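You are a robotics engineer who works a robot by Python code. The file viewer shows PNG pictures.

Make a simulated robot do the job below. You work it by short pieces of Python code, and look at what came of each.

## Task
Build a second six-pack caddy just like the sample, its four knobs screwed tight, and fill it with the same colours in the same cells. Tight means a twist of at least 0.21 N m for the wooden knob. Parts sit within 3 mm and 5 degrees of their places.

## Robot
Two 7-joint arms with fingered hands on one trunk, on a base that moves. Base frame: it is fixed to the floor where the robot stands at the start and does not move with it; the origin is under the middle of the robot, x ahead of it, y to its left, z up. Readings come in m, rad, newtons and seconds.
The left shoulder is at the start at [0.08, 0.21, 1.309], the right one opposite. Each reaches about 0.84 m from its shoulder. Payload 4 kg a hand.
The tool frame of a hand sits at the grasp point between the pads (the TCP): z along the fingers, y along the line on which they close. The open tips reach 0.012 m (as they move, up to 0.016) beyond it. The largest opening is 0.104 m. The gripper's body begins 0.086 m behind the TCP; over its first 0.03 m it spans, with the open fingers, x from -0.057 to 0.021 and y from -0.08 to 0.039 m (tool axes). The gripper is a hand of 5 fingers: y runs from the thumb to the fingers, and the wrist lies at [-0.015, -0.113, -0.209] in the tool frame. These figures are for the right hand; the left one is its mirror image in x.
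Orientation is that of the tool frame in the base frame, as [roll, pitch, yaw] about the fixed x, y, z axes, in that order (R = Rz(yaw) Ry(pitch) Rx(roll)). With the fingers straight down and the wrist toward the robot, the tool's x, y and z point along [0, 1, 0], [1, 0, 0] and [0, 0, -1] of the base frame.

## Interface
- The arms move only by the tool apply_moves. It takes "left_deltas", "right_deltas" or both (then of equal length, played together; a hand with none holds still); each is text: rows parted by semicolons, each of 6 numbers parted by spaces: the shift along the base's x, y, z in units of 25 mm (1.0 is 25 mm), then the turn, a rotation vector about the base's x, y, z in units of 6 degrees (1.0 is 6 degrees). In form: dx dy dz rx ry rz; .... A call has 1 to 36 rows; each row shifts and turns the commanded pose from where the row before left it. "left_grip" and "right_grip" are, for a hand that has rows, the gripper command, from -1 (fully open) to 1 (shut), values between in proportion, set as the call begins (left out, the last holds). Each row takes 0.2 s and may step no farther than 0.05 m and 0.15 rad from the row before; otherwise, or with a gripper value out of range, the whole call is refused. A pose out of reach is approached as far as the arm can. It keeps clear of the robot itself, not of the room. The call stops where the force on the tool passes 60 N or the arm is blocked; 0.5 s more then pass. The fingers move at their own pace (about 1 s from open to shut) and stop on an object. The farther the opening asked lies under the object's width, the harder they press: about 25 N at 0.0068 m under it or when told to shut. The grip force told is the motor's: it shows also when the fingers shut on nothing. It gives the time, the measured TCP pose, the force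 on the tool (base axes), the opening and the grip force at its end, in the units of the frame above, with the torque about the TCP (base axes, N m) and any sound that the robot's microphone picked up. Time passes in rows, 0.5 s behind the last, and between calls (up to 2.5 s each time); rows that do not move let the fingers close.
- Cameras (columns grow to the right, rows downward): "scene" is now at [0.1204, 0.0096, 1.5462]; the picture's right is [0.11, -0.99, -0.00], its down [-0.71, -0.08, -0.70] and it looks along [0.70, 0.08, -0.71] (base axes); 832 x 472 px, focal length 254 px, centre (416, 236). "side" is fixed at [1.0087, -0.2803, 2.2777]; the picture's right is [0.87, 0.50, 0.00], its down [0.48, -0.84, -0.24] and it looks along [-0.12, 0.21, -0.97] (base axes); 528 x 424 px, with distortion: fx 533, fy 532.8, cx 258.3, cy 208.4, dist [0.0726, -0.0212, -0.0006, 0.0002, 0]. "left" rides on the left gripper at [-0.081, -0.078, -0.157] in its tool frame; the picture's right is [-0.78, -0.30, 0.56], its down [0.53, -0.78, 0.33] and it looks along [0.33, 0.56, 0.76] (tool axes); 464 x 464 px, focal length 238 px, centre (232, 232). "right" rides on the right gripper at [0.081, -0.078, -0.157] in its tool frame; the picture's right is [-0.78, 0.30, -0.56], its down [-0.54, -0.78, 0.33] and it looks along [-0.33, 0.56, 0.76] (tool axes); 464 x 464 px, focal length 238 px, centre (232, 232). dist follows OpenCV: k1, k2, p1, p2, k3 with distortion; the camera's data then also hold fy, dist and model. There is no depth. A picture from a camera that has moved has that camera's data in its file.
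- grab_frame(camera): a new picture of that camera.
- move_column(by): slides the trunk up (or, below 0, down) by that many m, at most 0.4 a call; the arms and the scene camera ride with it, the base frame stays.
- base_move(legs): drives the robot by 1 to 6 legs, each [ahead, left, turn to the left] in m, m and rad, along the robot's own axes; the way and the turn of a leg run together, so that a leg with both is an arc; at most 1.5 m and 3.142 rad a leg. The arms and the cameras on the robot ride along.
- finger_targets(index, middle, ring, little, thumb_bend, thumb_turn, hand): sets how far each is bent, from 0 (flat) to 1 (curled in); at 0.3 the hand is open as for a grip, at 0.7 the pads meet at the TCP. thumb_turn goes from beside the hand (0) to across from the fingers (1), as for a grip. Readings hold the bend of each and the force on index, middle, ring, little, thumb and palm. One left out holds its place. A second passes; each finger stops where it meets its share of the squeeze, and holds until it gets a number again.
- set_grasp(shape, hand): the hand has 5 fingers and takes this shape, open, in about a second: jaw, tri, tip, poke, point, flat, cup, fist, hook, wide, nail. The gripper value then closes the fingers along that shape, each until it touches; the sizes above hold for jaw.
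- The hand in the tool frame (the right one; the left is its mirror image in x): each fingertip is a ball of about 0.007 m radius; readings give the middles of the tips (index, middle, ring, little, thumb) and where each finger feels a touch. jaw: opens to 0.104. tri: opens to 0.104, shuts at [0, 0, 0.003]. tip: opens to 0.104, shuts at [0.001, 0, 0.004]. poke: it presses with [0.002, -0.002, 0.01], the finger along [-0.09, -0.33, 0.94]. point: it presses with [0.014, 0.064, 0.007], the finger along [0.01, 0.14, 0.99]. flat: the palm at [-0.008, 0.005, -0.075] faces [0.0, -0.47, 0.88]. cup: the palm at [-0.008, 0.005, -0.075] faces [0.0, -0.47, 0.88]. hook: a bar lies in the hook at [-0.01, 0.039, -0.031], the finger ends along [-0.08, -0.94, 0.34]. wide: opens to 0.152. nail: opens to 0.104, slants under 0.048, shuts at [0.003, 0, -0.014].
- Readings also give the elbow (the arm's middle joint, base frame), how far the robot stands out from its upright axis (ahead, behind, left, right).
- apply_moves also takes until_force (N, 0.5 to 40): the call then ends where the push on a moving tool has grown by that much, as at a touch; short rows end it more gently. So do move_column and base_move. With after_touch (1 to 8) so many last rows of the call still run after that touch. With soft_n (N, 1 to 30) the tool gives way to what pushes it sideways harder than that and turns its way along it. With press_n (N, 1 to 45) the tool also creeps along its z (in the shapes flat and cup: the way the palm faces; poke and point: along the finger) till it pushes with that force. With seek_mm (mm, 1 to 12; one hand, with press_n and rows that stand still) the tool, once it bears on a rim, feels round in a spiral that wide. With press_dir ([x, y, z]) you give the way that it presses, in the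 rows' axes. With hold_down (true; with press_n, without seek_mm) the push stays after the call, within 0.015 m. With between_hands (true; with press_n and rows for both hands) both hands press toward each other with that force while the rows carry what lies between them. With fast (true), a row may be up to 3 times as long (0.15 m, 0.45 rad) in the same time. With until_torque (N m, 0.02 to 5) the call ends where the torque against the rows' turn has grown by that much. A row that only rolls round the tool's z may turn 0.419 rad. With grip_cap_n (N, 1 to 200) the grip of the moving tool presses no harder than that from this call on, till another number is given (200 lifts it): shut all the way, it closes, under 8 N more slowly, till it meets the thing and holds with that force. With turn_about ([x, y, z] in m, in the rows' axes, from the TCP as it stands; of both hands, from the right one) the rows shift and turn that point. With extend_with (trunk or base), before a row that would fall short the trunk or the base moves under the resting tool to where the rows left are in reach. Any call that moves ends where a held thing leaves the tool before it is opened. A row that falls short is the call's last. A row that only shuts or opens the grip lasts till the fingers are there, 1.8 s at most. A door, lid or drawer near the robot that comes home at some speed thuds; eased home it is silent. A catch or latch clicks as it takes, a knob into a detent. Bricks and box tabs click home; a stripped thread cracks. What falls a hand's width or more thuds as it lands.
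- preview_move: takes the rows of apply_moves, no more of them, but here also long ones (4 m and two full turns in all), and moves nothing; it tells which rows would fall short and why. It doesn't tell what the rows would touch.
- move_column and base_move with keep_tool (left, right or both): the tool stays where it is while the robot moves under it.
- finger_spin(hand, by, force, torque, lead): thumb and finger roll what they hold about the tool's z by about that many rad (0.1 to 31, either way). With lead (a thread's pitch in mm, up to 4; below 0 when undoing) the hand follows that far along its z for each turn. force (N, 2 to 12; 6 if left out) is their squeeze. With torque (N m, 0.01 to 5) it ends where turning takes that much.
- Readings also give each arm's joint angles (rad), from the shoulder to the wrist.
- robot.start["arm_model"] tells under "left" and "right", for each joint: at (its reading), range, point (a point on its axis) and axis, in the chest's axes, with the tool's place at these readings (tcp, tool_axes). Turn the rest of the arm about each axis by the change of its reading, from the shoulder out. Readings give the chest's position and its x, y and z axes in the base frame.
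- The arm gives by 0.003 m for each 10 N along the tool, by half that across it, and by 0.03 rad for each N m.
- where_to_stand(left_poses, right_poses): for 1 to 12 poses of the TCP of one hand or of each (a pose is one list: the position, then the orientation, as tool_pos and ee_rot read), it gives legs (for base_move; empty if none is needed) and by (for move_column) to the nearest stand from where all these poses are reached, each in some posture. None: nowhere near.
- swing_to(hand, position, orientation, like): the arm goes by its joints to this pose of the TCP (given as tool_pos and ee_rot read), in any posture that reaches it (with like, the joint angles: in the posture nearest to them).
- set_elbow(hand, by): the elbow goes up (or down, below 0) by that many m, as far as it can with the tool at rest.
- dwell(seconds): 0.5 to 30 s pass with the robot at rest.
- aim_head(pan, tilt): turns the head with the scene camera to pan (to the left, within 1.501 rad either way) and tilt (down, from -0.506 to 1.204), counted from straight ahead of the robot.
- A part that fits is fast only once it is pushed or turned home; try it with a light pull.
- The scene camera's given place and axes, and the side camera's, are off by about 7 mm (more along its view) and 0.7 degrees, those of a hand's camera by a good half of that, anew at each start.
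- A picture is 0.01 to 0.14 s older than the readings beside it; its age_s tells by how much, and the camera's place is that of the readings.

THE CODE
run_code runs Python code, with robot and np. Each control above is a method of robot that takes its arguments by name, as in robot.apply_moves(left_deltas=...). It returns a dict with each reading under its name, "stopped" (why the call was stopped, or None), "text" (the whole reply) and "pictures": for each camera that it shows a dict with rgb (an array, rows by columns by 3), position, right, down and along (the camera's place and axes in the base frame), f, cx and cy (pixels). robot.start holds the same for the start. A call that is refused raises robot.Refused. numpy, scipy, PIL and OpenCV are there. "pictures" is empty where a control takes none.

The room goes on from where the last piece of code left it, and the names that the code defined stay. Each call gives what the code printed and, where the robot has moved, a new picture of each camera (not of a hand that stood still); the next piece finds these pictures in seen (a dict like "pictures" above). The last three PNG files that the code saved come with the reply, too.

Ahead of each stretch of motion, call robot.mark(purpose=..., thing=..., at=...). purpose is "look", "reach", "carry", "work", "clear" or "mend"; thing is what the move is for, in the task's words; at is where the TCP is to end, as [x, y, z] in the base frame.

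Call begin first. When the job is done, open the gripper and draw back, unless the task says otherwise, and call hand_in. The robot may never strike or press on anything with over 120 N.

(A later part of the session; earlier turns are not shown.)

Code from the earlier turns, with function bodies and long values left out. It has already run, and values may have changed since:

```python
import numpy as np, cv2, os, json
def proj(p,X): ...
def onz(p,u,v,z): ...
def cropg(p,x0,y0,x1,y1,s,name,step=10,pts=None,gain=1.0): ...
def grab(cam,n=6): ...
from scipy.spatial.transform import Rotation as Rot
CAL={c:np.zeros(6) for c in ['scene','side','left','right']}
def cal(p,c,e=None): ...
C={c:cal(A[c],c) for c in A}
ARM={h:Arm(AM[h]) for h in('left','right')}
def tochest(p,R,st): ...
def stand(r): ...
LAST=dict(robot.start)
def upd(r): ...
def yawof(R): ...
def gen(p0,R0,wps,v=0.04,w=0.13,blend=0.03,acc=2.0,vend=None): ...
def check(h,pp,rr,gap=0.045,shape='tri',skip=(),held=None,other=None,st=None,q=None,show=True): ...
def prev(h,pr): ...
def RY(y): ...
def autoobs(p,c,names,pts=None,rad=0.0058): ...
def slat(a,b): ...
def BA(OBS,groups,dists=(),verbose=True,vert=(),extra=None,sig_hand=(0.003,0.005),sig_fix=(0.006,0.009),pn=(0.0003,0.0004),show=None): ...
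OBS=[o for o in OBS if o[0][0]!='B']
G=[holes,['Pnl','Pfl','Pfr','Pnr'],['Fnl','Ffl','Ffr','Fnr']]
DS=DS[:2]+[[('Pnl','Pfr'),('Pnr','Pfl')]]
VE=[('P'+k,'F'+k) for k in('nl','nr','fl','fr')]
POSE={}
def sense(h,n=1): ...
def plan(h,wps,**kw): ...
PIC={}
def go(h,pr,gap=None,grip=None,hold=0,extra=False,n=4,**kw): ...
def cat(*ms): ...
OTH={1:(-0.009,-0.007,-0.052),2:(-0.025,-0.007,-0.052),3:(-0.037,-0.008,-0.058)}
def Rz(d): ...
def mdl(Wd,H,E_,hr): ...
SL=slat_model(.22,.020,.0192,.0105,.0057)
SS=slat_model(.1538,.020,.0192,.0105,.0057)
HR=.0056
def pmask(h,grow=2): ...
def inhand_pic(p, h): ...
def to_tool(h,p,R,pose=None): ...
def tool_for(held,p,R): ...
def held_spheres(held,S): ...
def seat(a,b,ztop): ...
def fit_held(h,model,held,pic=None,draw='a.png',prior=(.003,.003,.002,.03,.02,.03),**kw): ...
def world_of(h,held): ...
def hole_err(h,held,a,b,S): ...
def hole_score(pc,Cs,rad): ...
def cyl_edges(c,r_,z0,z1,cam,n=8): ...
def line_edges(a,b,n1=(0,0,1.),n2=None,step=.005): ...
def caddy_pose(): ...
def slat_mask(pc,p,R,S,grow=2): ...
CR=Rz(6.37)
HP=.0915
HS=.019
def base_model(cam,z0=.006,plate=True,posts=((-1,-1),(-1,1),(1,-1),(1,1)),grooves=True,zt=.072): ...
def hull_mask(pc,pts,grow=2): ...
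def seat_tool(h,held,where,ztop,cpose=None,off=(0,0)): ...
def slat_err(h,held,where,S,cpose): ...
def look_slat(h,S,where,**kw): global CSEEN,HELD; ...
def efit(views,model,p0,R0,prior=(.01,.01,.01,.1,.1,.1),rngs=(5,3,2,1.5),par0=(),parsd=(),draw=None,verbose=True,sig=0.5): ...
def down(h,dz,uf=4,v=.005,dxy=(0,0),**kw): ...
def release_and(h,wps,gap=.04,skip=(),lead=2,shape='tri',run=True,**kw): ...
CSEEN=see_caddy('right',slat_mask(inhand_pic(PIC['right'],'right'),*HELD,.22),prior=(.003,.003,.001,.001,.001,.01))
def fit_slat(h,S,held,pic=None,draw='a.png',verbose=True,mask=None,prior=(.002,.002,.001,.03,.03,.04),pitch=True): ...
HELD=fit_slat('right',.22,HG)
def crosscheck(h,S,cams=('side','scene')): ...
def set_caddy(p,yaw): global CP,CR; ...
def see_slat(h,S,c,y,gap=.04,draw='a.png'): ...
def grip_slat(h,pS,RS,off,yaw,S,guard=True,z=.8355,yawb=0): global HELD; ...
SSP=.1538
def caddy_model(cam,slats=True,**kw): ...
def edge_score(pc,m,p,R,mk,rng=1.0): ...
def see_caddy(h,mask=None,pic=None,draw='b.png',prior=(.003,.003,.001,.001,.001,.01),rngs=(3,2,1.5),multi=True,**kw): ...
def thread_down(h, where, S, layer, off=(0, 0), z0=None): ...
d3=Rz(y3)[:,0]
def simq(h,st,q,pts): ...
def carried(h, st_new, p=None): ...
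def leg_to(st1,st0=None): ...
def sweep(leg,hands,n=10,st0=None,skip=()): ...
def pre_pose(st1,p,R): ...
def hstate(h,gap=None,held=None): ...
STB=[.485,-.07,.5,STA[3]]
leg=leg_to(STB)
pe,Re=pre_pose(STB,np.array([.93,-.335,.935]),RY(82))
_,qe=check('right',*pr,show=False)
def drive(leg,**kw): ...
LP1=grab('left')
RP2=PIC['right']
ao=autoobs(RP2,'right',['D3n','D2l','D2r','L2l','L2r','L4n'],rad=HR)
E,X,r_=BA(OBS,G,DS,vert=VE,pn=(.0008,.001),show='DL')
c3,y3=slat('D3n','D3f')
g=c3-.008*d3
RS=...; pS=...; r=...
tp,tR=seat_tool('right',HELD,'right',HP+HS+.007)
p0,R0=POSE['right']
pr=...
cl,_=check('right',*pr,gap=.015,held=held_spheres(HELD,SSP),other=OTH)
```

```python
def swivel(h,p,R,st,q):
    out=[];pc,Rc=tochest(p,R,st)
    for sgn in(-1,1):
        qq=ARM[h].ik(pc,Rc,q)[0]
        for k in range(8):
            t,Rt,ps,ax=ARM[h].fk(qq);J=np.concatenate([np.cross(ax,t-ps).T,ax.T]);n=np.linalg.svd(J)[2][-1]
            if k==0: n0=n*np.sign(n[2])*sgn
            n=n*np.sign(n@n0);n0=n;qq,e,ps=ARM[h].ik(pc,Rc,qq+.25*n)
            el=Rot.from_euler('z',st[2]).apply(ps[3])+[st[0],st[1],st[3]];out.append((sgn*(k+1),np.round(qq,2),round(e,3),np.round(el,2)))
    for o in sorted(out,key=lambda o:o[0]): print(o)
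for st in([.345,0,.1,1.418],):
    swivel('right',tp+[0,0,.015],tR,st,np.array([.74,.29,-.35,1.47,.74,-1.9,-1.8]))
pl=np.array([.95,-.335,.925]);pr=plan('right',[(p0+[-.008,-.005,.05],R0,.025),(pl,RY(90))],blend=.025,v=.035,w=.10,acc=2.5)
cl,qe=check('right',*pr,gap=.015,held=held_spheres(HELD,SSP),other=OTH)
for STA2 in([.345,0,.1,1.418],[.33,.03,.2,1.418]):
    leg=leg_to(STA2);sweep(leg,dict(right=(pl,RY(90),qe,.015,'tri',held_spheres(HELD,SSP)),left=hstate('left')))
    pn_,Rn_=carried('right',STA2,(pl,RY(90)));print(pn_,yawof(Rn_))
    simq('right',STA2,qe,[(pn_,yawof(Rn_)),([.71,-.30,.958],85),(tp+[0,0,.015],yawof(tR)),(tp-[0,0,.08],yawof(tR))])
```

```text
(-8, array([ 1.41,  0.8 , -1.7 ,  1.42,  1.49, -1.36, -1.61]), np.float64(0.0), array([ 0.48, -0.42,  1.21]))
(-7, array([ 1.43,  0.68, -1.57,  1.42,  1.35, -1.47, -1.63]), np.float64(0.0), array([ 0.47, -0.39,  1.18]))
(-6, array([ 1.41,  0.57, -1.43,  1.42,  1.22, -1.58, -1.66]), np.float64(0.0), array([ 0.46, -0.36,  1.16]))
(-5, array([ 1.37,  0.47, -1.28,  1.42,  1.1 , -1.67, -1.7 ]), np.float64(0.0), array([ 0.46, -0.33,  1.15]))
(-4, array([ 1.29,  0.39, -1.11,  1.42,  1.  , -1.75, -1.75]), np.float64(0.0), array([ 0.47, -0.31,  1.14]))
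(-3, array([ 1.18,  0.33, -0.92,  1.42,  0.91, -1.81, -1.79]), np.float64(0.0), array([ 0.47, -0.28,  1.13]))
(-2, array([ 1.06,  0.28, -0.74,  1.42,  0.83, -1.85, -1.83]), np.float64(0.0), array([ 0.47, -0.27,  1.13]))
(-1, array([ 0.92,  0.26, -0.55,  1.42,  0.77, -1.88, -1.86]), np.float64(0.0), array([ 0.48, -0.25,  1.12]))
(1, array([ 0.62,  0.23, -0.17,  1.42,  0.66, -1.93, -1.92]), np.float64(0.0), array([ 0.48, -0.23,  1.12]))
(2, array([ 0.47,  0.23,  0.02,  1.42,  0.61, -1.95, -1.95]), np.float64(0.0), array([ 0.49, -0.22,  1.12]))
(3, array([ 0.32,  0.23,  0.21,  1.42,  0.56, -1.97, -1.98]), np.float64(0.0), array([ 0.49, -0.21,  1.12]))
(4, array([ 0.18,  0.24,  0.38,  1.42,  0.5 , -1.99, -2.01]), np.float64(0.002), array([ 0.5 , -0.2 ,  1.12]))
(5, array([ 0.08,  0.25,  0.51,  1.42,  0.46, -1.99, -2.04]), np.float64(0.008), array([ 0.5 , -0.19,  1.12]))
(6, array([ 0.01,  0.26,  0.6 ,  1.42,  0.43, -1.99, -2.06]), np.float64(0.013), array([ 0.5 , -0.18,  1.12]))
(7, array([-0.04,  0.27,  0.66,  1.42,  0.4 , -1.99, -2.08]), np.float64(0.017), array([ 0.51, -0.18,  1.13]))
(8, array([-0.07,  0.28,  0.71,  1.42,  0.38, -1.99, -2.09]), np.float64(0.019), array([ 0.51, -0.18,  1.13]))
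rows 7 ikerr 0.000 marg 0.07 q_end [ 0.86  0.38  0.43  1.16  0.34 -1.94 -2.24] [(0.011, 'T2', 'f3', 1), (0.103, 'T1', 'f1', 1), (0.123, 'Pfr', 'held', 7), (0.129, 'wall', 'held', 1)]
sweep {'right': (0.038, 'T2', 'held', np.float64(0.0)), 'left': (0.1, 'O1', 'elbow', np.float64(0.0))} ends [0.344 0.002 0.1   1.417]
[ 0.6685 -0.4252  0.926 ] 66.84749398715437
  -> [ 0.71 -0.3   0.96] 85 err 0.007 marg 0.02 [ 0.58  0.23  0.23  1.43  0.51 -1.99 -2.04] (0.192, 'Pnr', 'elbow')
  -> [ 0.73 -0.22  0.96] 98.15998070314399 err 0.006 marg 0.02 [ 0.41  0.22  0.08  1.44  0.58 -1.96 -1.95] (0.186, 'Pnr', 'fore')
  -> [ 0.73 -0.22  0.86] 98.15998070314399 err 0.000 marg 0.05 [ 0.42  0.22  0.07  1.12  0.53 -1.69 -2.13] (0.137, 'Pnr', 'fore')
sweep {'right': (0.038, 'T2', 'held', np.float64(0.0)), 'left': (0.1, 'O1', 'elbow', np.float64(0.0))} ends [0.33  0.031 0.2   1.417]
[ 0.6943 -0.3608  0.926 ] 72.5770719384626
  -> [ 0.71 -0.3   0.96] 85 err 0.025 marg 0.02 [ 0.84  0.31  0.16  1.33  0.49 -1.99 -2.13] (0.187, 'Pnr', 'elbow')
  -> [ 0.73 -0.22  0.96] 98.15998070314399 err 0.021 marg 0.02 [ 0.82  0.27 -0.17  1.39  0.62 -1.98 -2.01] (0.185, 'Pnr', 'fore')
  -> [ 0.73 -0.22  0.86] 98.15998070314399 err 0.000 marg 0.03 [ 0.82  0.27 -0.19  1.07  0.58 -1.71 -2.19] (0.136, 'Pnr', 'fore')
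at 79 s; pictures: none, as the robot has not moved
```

```python
robot.mark(purpose='carry',thing='short slat onto the right posts',at=[float(tp[0]),float(tp[1]),0.867])
pl=np.array([.955,-.325,.905]);pr=plan('right',[(p0+[-.008,-.005,.045],R0,.025),(pl,RY(93))],blend=.025,v=.035,w=.10,acc=2.5)
cl,qe=check('right',*pr,gap=.015,held=held_spheres(HELD,SSP),other=OTH)
r=go('right',pr)
r=upd(robot.move_column(by=.04));print(r['stopped'],r['chest position'],r['trunk travel left (down, up)'])
STA2=[.345,0,.1,stand(LAST)[3]];leg=leg_to(STA2);sweep(leg,dict(right=hstate('right',held=held_spheres(HELD,SSP)),left=hstate('left')))
r=drive(leg);PIC['right']=sense('right',4);HELD=fit_slat('right',SSP,HELD)
tp,tR=seat_tool('right',HELD,'right',HP+HS+.007);print(tp,yawof(tR));p0,R0=POSE['right']
pr=plan('right',[([.71,-.30,.96],RY(85)),(tp+[0,0,.015],tR),(tp,tR,.012)],blend=.02,v=.035,w=.10,acc=2.5)
cl,_=check('right',*pr,gap=.015,held=held_spheres(HELD,SSP),other=OTH);pv=prev('right',pr)
if 'every row' in pv['text'] and cl>.002:
    r=go('right',pr,extra=True);e=look_slat('right',SSP,'right',z0=.025)
```

```text
rows 6 ikerr 0.000 marg 0.13 q_end [ 0.84  0.39  0.41  1.08  0.33 -1.88 -2.28] [(0.012, 'T2', 'f3', 1), (0.097, 'T1', 'f1', 6), (0.119, 'Pfr', 'held', 6), (0.129, 'wall', 'held', 1)]
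t 80.9 stop None right [ 0.9565 -0.325   0.9041] yaw 92.73 z [ 0.0031 -0.0014 -1.    ] F [0.6, 0.5, 0.3] T [0.0, 0.0, -0.01] gap 0.0118 gf 24.6
  cam-pose [ 0.9572 -0.3252  0.9053] yaw 92.74 err mm [ 2.2 -0.2  0.3] rot [-0.0013 -0.0025 -0.0045]
None [0.4848, -0.0712, 1.4584] [-0.833, 0.007]
sweep {'right': (0.024, 'T2', 'held', np.float64(0.0)), 'left': (0.14, 'O1', 'elbow', np.float64(0.0))} ends [0.344 0.002 0.1   1.458]
drive None [0.3431, 0.0028, 0.097] [0.343 0.003 0.099 1.457] t 84.2
fit n 104 med 0.16 d [-0.0004  0.0001  0.0001 -0.0146  0.0131  0.0156] sd [0.0001 0.0002 0.0004 0.0074 0.0052 0.0031]
held [-0.0053 -0.0018 -0.0043] [ 178.0874   -0.0743 -179.6582]
[ 0.7327 -0.2156  0.9445] 95.99203316712871
rows 10 ikerr 0.000 marg 0.10 q_end [ 0.34  0.23  0.2   1.24  0.54 -1.81 -2.07] [(0.004, 'Pfr', 'held', 10), (0.004, 'Pnr', 'held', 10), (0.172, 'T1', 'held', 9), (0.186, 'Pnl', 'f0', 10)]
every row is in reach
t 87.3 stop None right [ 0.7361 -0.2167  0.9444] yaw 95.83 z [ 0.0007  0.0328 -0.9995] F [-0.5, 0.0, -0.4] T [0.0, 0.0, -0.03] gap 0.0128 gf 24.6
  q [0.356, 0.22, 0.19, 1.253, 0.55, -1.812, -2.068] elbow [0.4847, -0.2071, 1.1628] chest [0.345, 0.002, 1.4577] ff [10.3, 13.0, 0.0, 0.0, 23.5, 0.1] tips [[0.0079, 0.0128, 0.0034], [-0.01, 0.013, 0.004], [-0.0252, -0.0042, -0.0649], [-0.0365, -0.0055, -0.0713], [-0.0002, -0.0157, 0.0007]]
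  cam-pose [ 0.7357 -0.2154  0.9456] yaw 95.84 err mm [2.9 0.2 1.1] rot [ 0.0027 -0.0028 -0.0028]
held [-0.0069 -0.0007 -0.0031] [ 176.6609   -0.3393 -179.764 ]
caddy [ 0.7275 -0.108   0.8346] [ 0.0414 -0.0077  5.7624] score 173
hole bottoms vs posts (u,v,height over base) mm [array([ 4.2,  1.4, 95.2]), array([ 4.2,  1. , 95. ])] roll [-1.29  0.09]
at 87 s; pictures: scene, right, left, side, a.png, b.png
```

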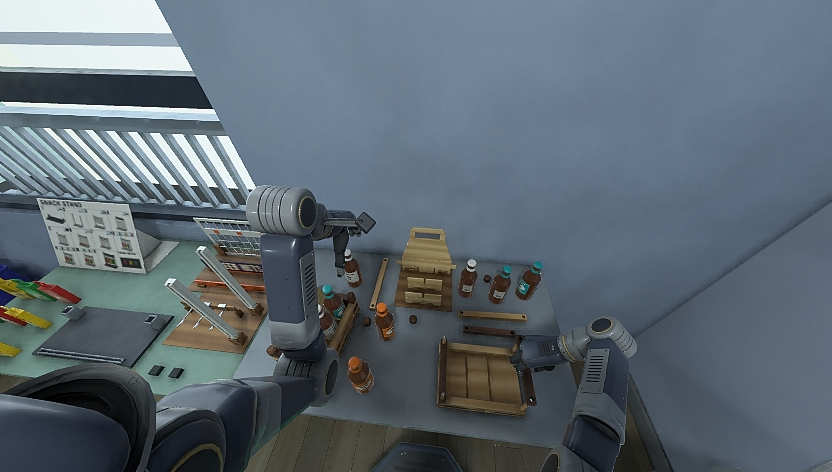

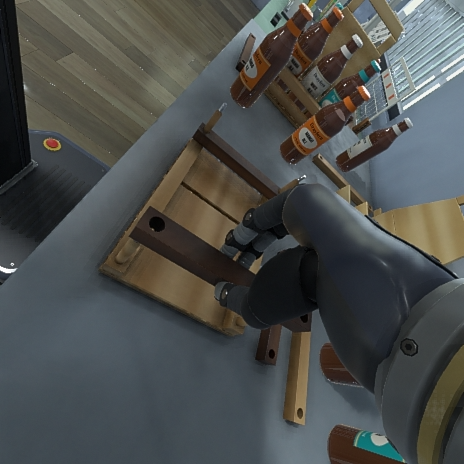

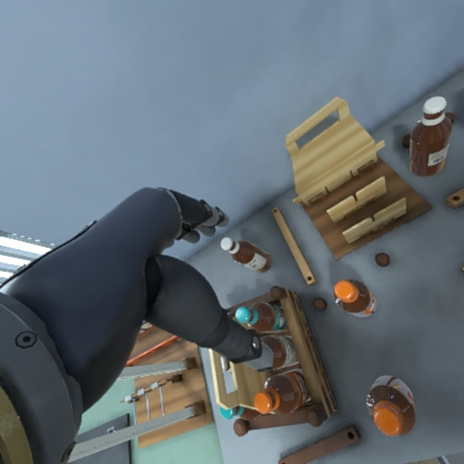

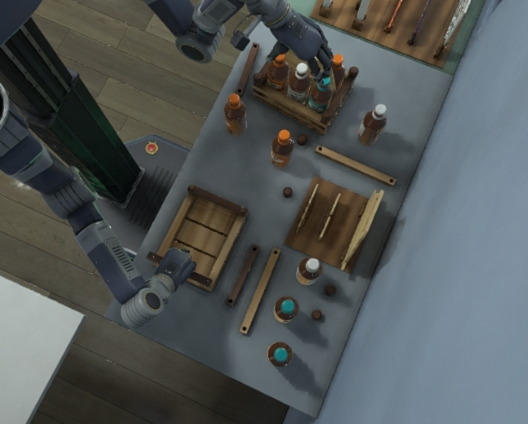

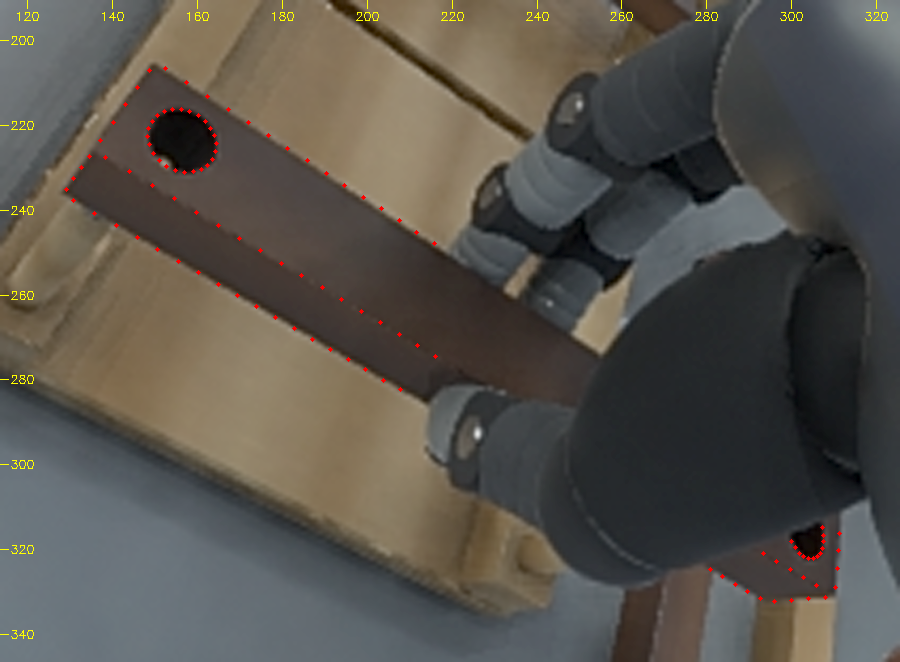

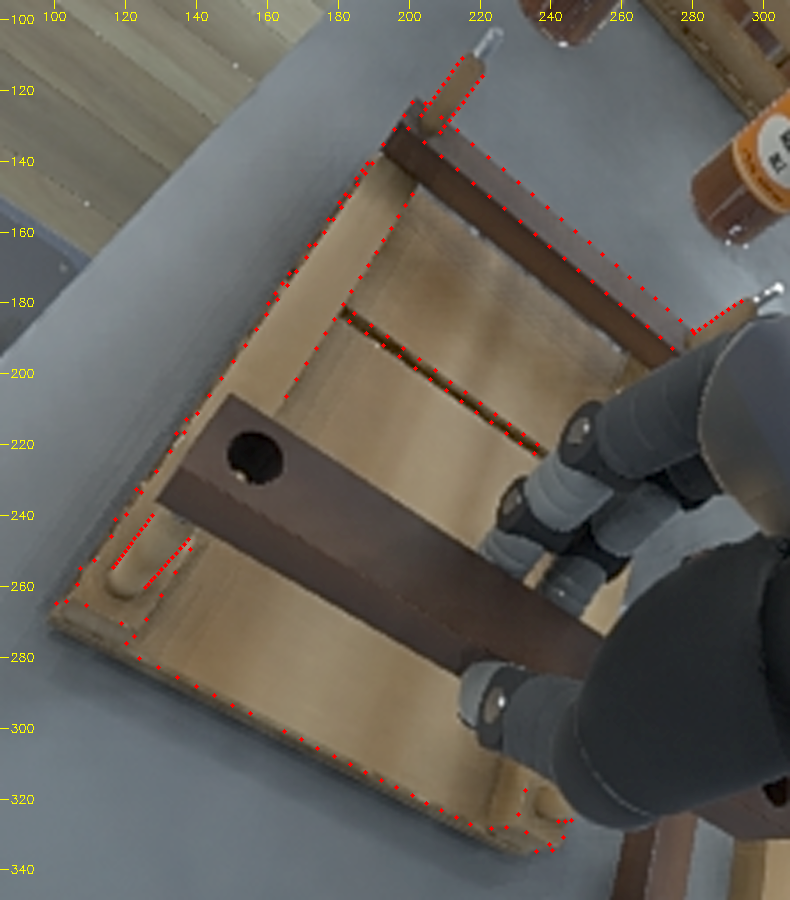

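```python
crosscheck('right',SSP)
SD=grab('side');cs=see_caddy('side',pic=SD,draw='c.png',z0=.025,prior=(.003,.003,.0003,.0003,.0003,.01),rngs=(1.5,1),multi=False)
e=look_slat('right',SSP,'right',z0=.025,prior=(.003,.003,.0002,.001,.001,.01))
```

```text
scene -1 hole in caddy frame [-0.0712 -0.1119  0.1176] score 0.71
scene 1 hole in caddy frame [ 0.0803 -0.109   0.1173] score 0.86
caddy [ 0.7273 -0.1081  0.8314] [0.0065 0.0012 5.3044] score 252
held [-0.007  -0.0005 -0.0026] [ 176.4273   -0.0707 -179.6379]
caddy [ 0.7275 -0.1061  0.8327] [ 0.105 -0.017  5.716] score 145
hole bottoms vs posts (u,v,height over base) mm [array([ 4.2, -0.1, 96.6]), array([ 4.2, -0.8, 97. ])] roll [-1.52 -0.18]
at 87 s; pictures: c.png, a.png, b.png
```

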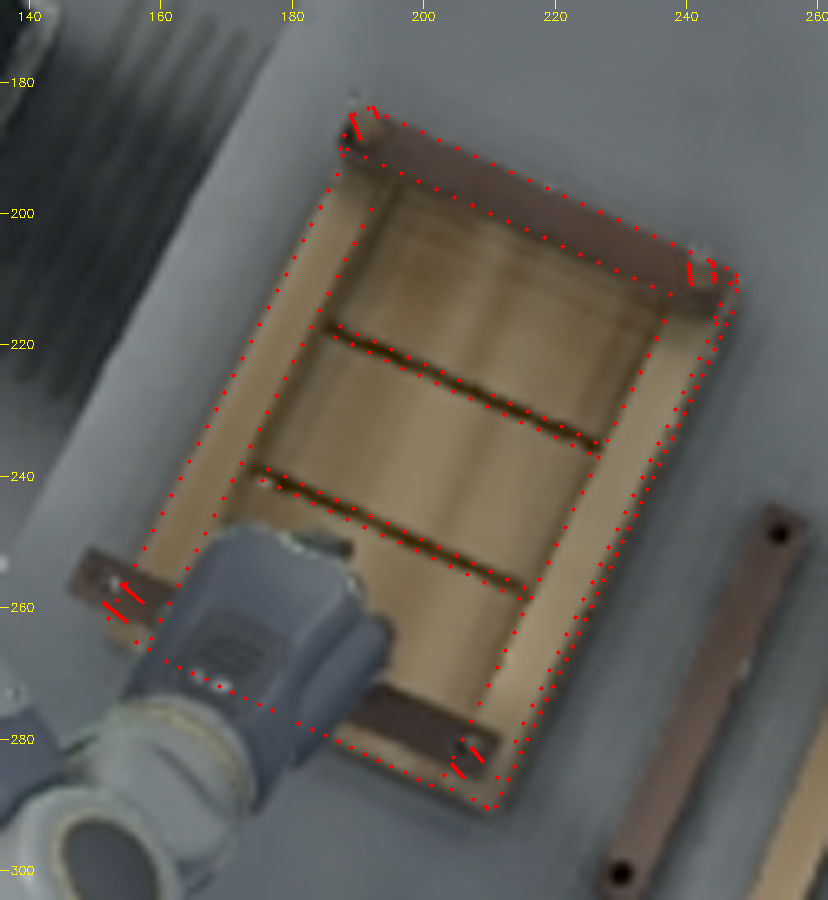

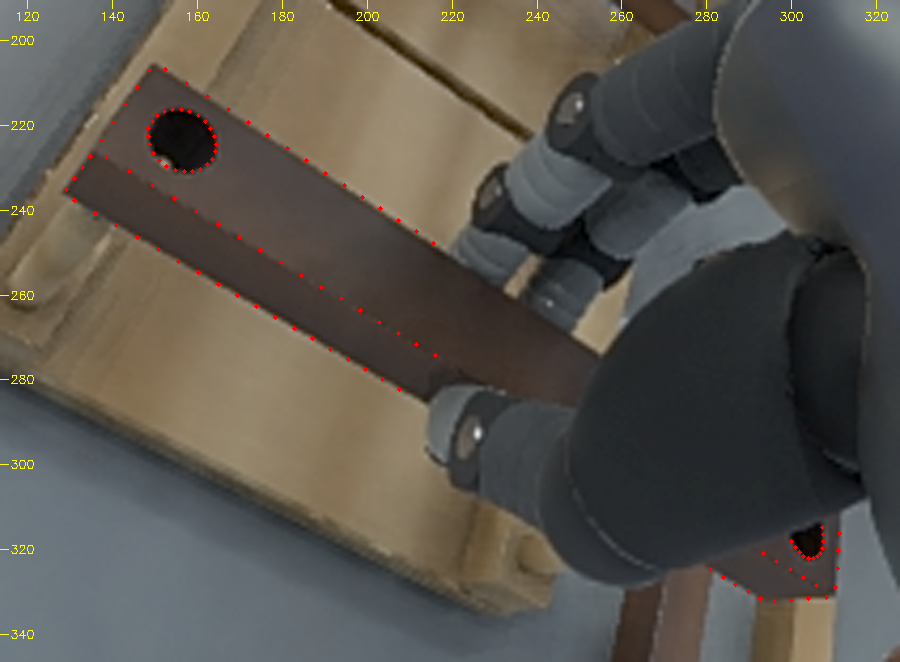

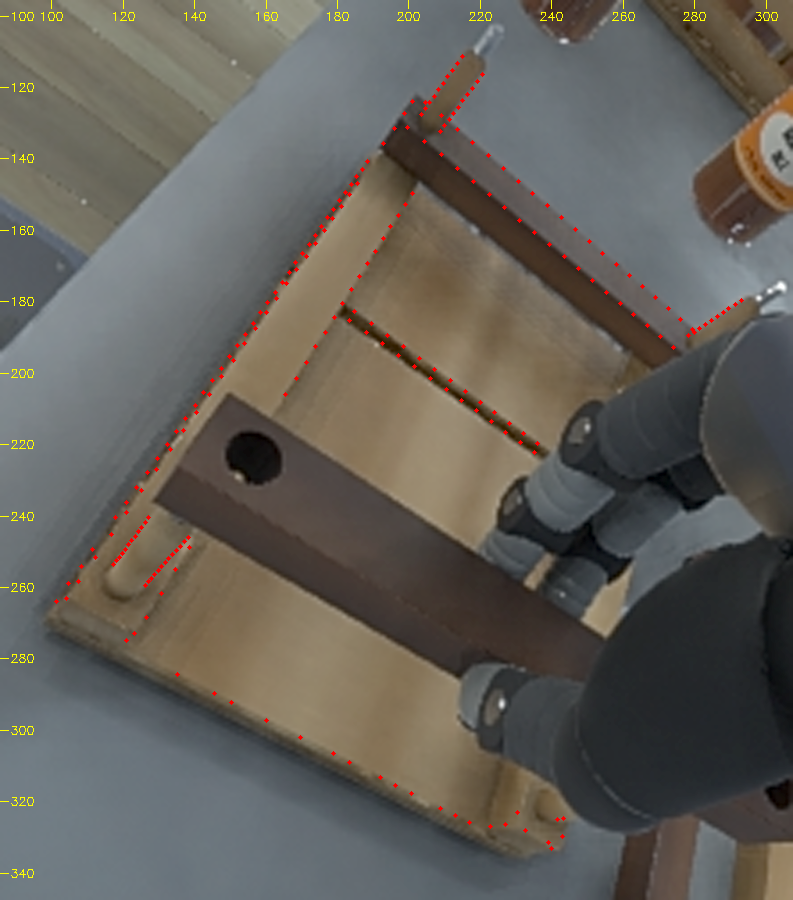

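```python
def look_slat(h,S,where,search=True,**kw):
    global HELD,CSEEN
    if search: HELD=fit_slat(h,S,HELD,verbose=False)
    else:
        p,R,_=efit([(inhand_pic(PIC[h],h),pmask(h))],SL if S>.2 else SS,*HELD,prior=(.001,.001,.001,.02,.02,.02),rngs=(4,3,2,1.5),draw=['a.png'],verbose=False);HELD=(p,R);print('held',p,Rot.from_matrix(R).as_euler('xyz',True))
    CSEEN=see_caddy(h,slat_mask(inhand_pic(PIC[h],h),*HELD,S),**kw);return slat_err(h,HELD,where,S,CSEEN)
def thread_down(h,where,S,layer,off=(0,0),z0=None):
    p,R=POSE[h];tp,tR=seat_tool(h,HELD,where,HP+HS+.003,CSEEN,off=off)
    r=go(h,plan(h,[(tp,tR,.003),(tp-[0,0,.028],tR,.005)],w=.02,blend=.001,acc=1),until_force=4)
    e=look_slat(h,S,where,search=False,z0=z0 or .006+HS*layer,zt=.0605,multi=False)
    if r['stopped'] or e[:,2].max()>72 or np.abs(e[:,:2]).max()>2.2: print('NOT THROUGH');return False
    m=e.mean(0)/1000;d=-CR@[m[0],m[1],0]*.4
    r=down(h,m[2]-HS*layer+.005,dxy=d[:2]);e=look_slat(h,S,where,search=False,z0=min(.025+HS*layer,.07),multi=False);return abs(e[:,2].mean()-1000*HS*layer)<3.5
ok=thread_down('right','right',SSP,1,off=(0,-.0007));print(ok)
```

```text
t 89.3 stop stopped in row 8 (right hand): the force on the tool changed by as much as was asked; the commanded pose now lies on the row's line, as far along as the tool got right [ 0.7289 -0.2188  0.9262] yaw 96.22 z [-0.0081  0.056  -0.9984] F [0.4, -0.7, 0.1] T [-0.02, 0.0, 0.03] gap 0.0128 gf 25.1
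  cam-pose [ 0.7289 -0.2175  0.9263] yaw 96.24 err mm [-2.7 -1.1 10.8] rot [-0.0044  0.0021  0.0029]
held [-0.0061 -0.0013 -0.0035] [ 177.233     0.4208 -178.6476]
caddy [ 0.7268 -0.1085  0.8334] [ 0.0483 -0.0206  5.6656] score 151
hole bottoms vs posts (u,v,height over base) mm [array([-2.4,  1.3, 77.1]), array([-2.4, -0.8, 77.8])] roll [ 0.57 -0.29]
NOT THROUGH
False
at 89 s; pictures: scene, right, side, a.png, b.png
```

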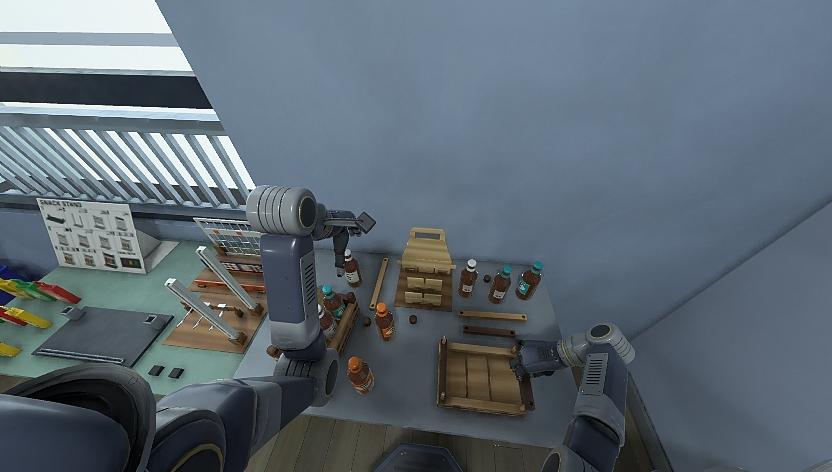

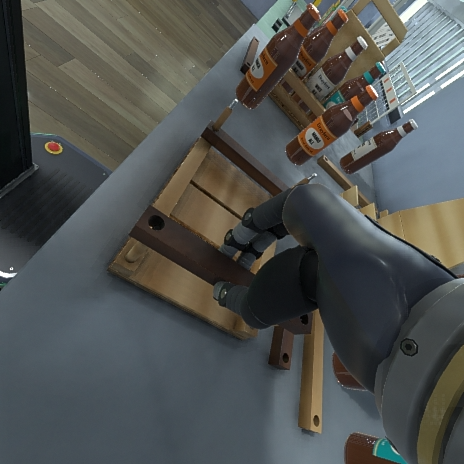

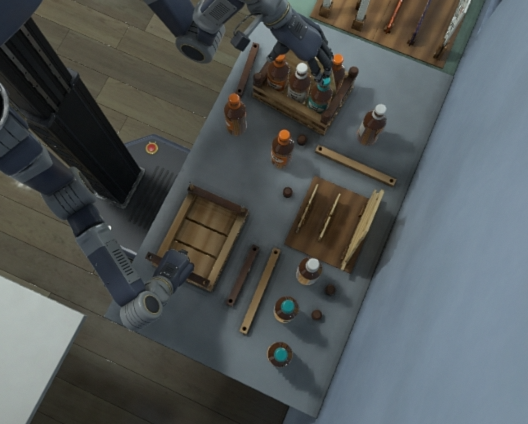

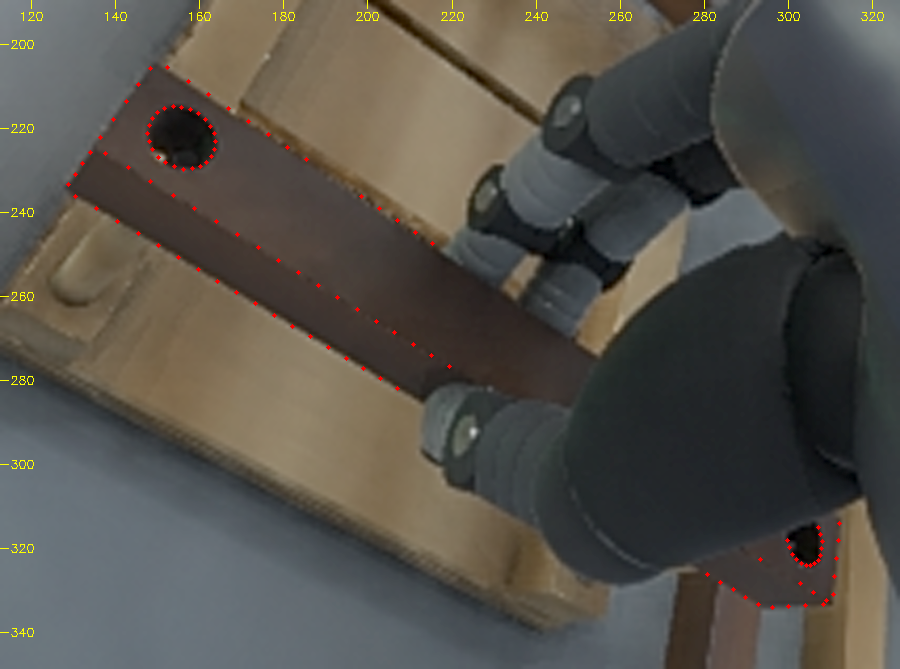

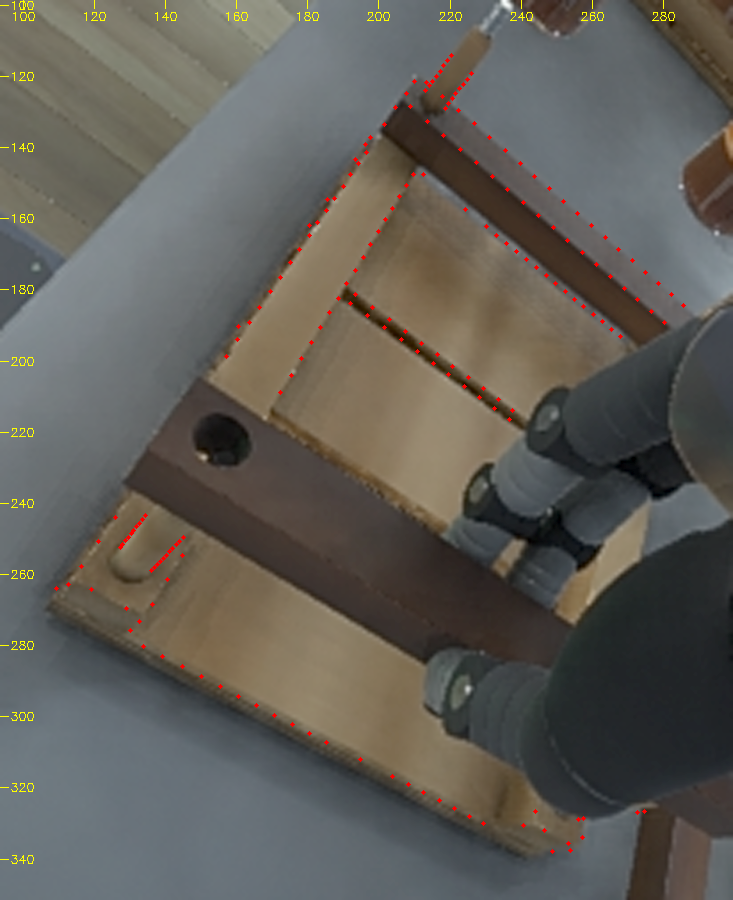

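```python
def rethread(h,where,S,layer,off=(0,0),gain=.85):
    p,R=POSE[h];e=slat_err(h,HELD,where,S,CSEEN);tp,tR=seat_tool(h,HELD,where,e[:,2].mean()/1000+HS+.001,CSEEN,off=off);tp[:2]=p[:2]+gain*(tp-p)[:2]
    r=go(h,plan(h,[(tp,tR,.002),(tp-[0,0,.014],tR,.004)],w=.008,blend=.001,acc=1),until_force=4)
    e=look_slat(h,S,where,search=False,z0=.006+HS*layer,zt=.0605,multi=False)
    if r['stopped'] or e[:,2].max()>72 or np.abs(e[:,:2]).max()>2.2: print('NOT THROUGH');return False
    m=e.mean(0)/1000;d=-CR@[m[0],m[1],0]*.4
    r=down(h,m[2]-HS*layer+.005,dxy=d[:2]);e=look_slat(h,S,where,search=False,z0=min(.025+HS*layer,.07),multi=False);return abs(e[:,2].mean()-1000*HS*layer)<3.5
ok=rethread('right','right',SSP,1);print(ok)
```

```text
hole bottoms vs posts (u,v,height over base) mm [array([-2.4,  1.3, 77.1]), array([-2.4, -0.8, 77.8])] roll [ 0.57 -0.29]
t 90.9 stop stopped in row 6 (right hand): the force on the tool changed by as much as was asked; the commanded pose now lies on the row's line, as far along as the tool got right [ 0.731  -0.2184  0.9231] yaw 96.84 z [-0.0109  0.0486 -0.9988] F [0.7, 0.9, -0.4] T [-0.01, 0.0, 0.0] gap 0.013 gf 25.4
  cam-pose [ 0.7305 -0.2181  0.9246] yaw 96.65 err mm [-0.5 -0.8 11.1] rot [ 0.002  -0.0018 -0.0065]
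held [-0.0062 -0.0016 -0.0038] [ 177.8459   -0.9733 -179.0193]
caddy [ 0.7267 -0.1098  0.8348] [ 0.0449 -0.0275  5.3606] score 149
hole bottoms vs posts (u,v,height over base) mm [array([-0.4, -0. , 76.3]), array([-0.5,  1. , 72.9])] roll [0.72 1.26]
NOT THROUGH
False
at 91 s; pictures: scene, right, side, a.png, b.png
```

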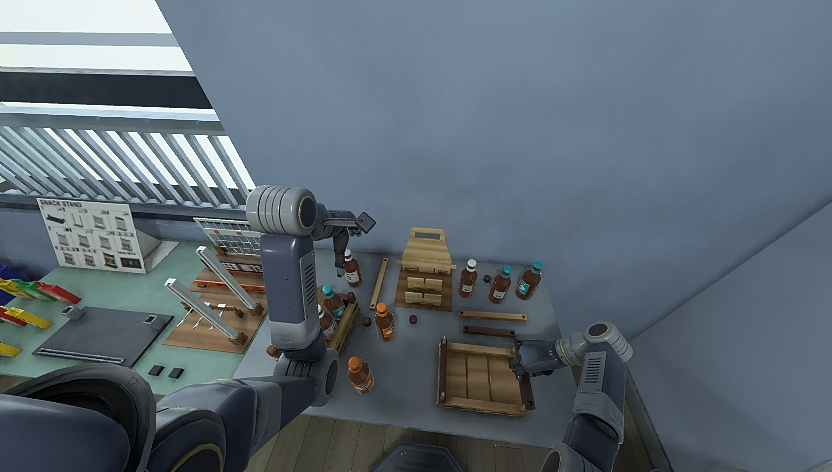

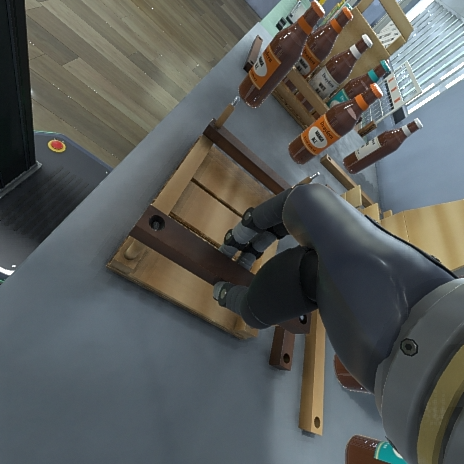

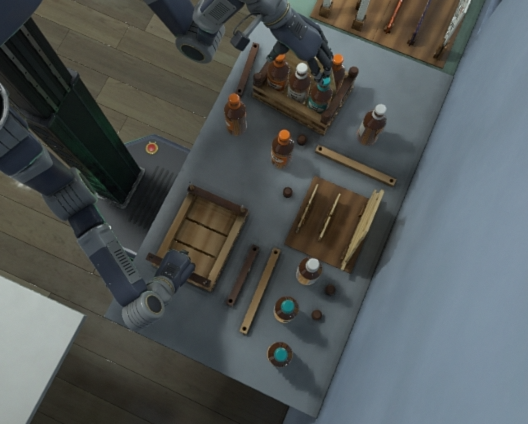

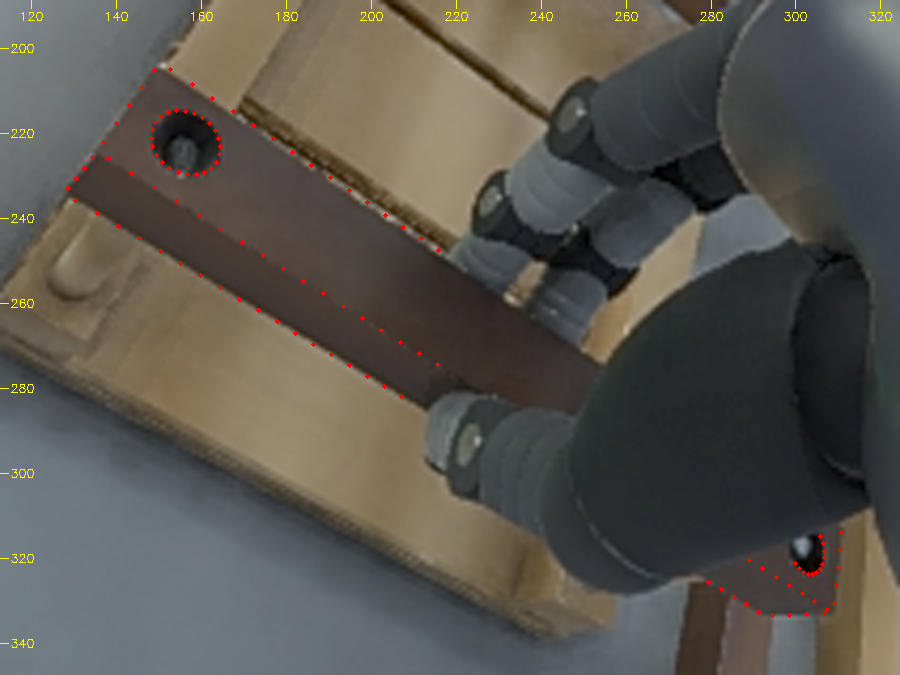

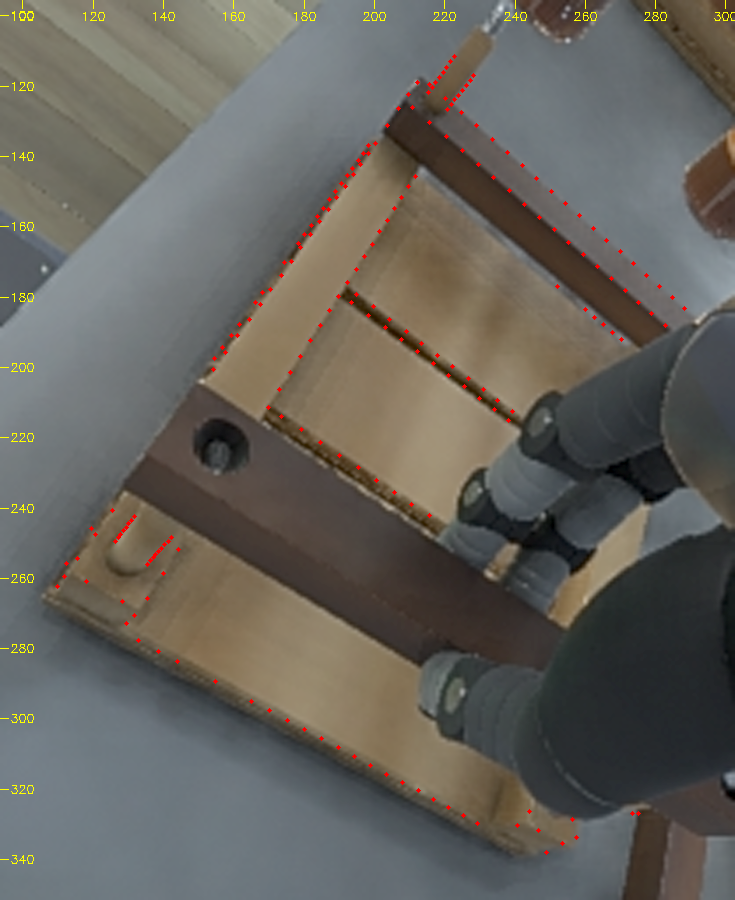

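```python
PIC['right']=sense('right',10);pc=cal(PIC['right'],'right');p,R=world_of('right',HELD)
pts=[];an=np.linspace(0,2*np.pi,16,endpoint=False)
for s in(-1,1):
    c_=p+R@[s*SSP/2,0,0];zt=CSEEN[0][2]+HP;c2_=c_+R[:,2]*(zt-c_[2]);print(c_,zt-c_[2])
    pts+=list(proj(pc,c_+.0057*np.stack([np.cos(an),np.sin(an),0*an],1)));pts+=list(proj(pc,c2_+.003*np.stack([np.cos(an),np.sin(an),0*an],1)))
cropg(pc,135,200,180,245,20,'a.png',5,pts=pts,gain=2.0);cropg(pc,135,200,180,245,20,'b.png',5,gain=2.0);cropg(pc,285,300,325,340,20,'c.png',5,pts=pts,gain=2.0)
```

```text
[ 0.6604 -0.2268  0.93  ] -0.003692862449887979
[ 0.8134 -0.2115  0.9266] -0.0003045047833210024
at 91 s; pictures: a.png, b.png, c.png
```

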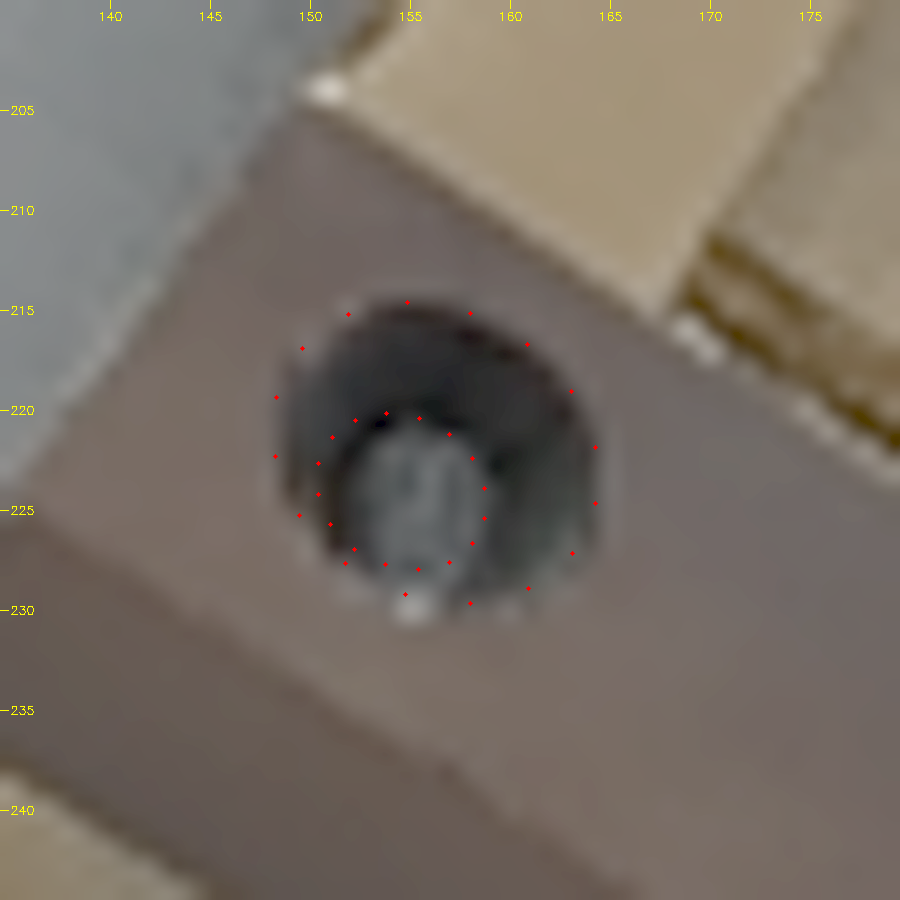

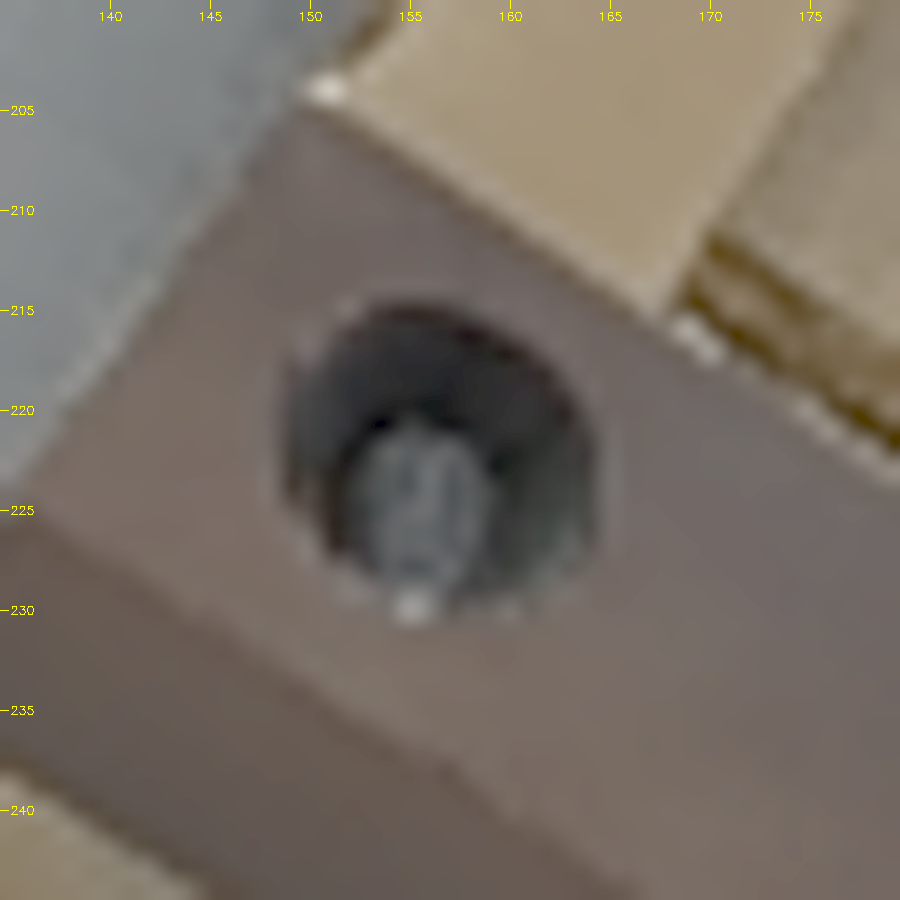

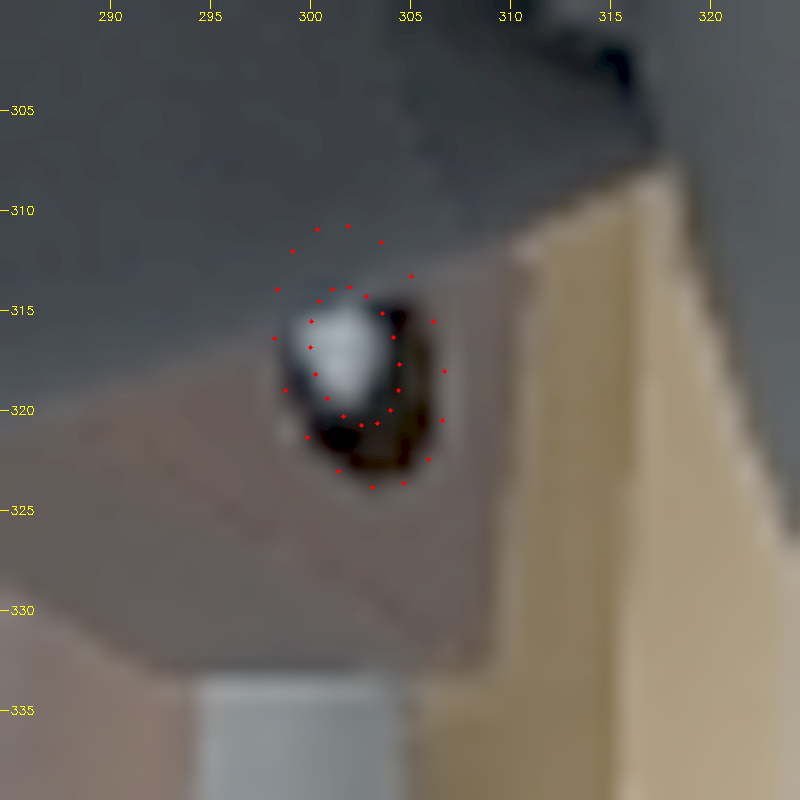

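```python
p0,R0=POSE['right'];u=CR[:,0];v=CR[:,1];R1=Rot.from_rotvec(-v*np.radians(1.2)).as_matrix()@R0
print((R1@HELD[1])[:,0])
r=go('right',gen(p0,R0,[(p0+.0007*u+[0,0,.0005],R1,.002),(p0+.0007*u-[0,0,.012],R1,.003)],w=.01,blend=.001,acc=1),until_force=6)
e=look_slat('right',SSP,'right',search=False,z0=.025,zt=.0605,multi=False)
```

```text
[ 0.995   0.0999 -0.0011]
t 92.9 stop None right [ 0.7316 -0.2175  0.9112] yaw 96.95 z [ 0.0074  0.0549 -0.9985] F [-0.4, 1.3, -0.8] T [0.05, -0.01, 0.06] gap 0.0131 gf 25.7
  cam-pose [ 0.7306 -0.2167  0.9116] yaw 97.11 err mm [-0.7  1.4 -1. ] rot [0.0047 0.0031 0.007 ]
held [-0.0065 -0.0011 -0.0029] [ 177.8883    1.0818 -178.2472]
caddy [ 0.7263 -0.109   0.8342] [ 0.0487 -0.002   5.6548] score 160
hole bottoms vs posts (u,v,height over base) mm [array([ 0.8,  2.2, 59. ]), array([ 0.7,  1.2, 63.8])] roll [ 1.06 -1.8 ]
at 93 s; pictures: scene, right, side, a.png, b.png
```

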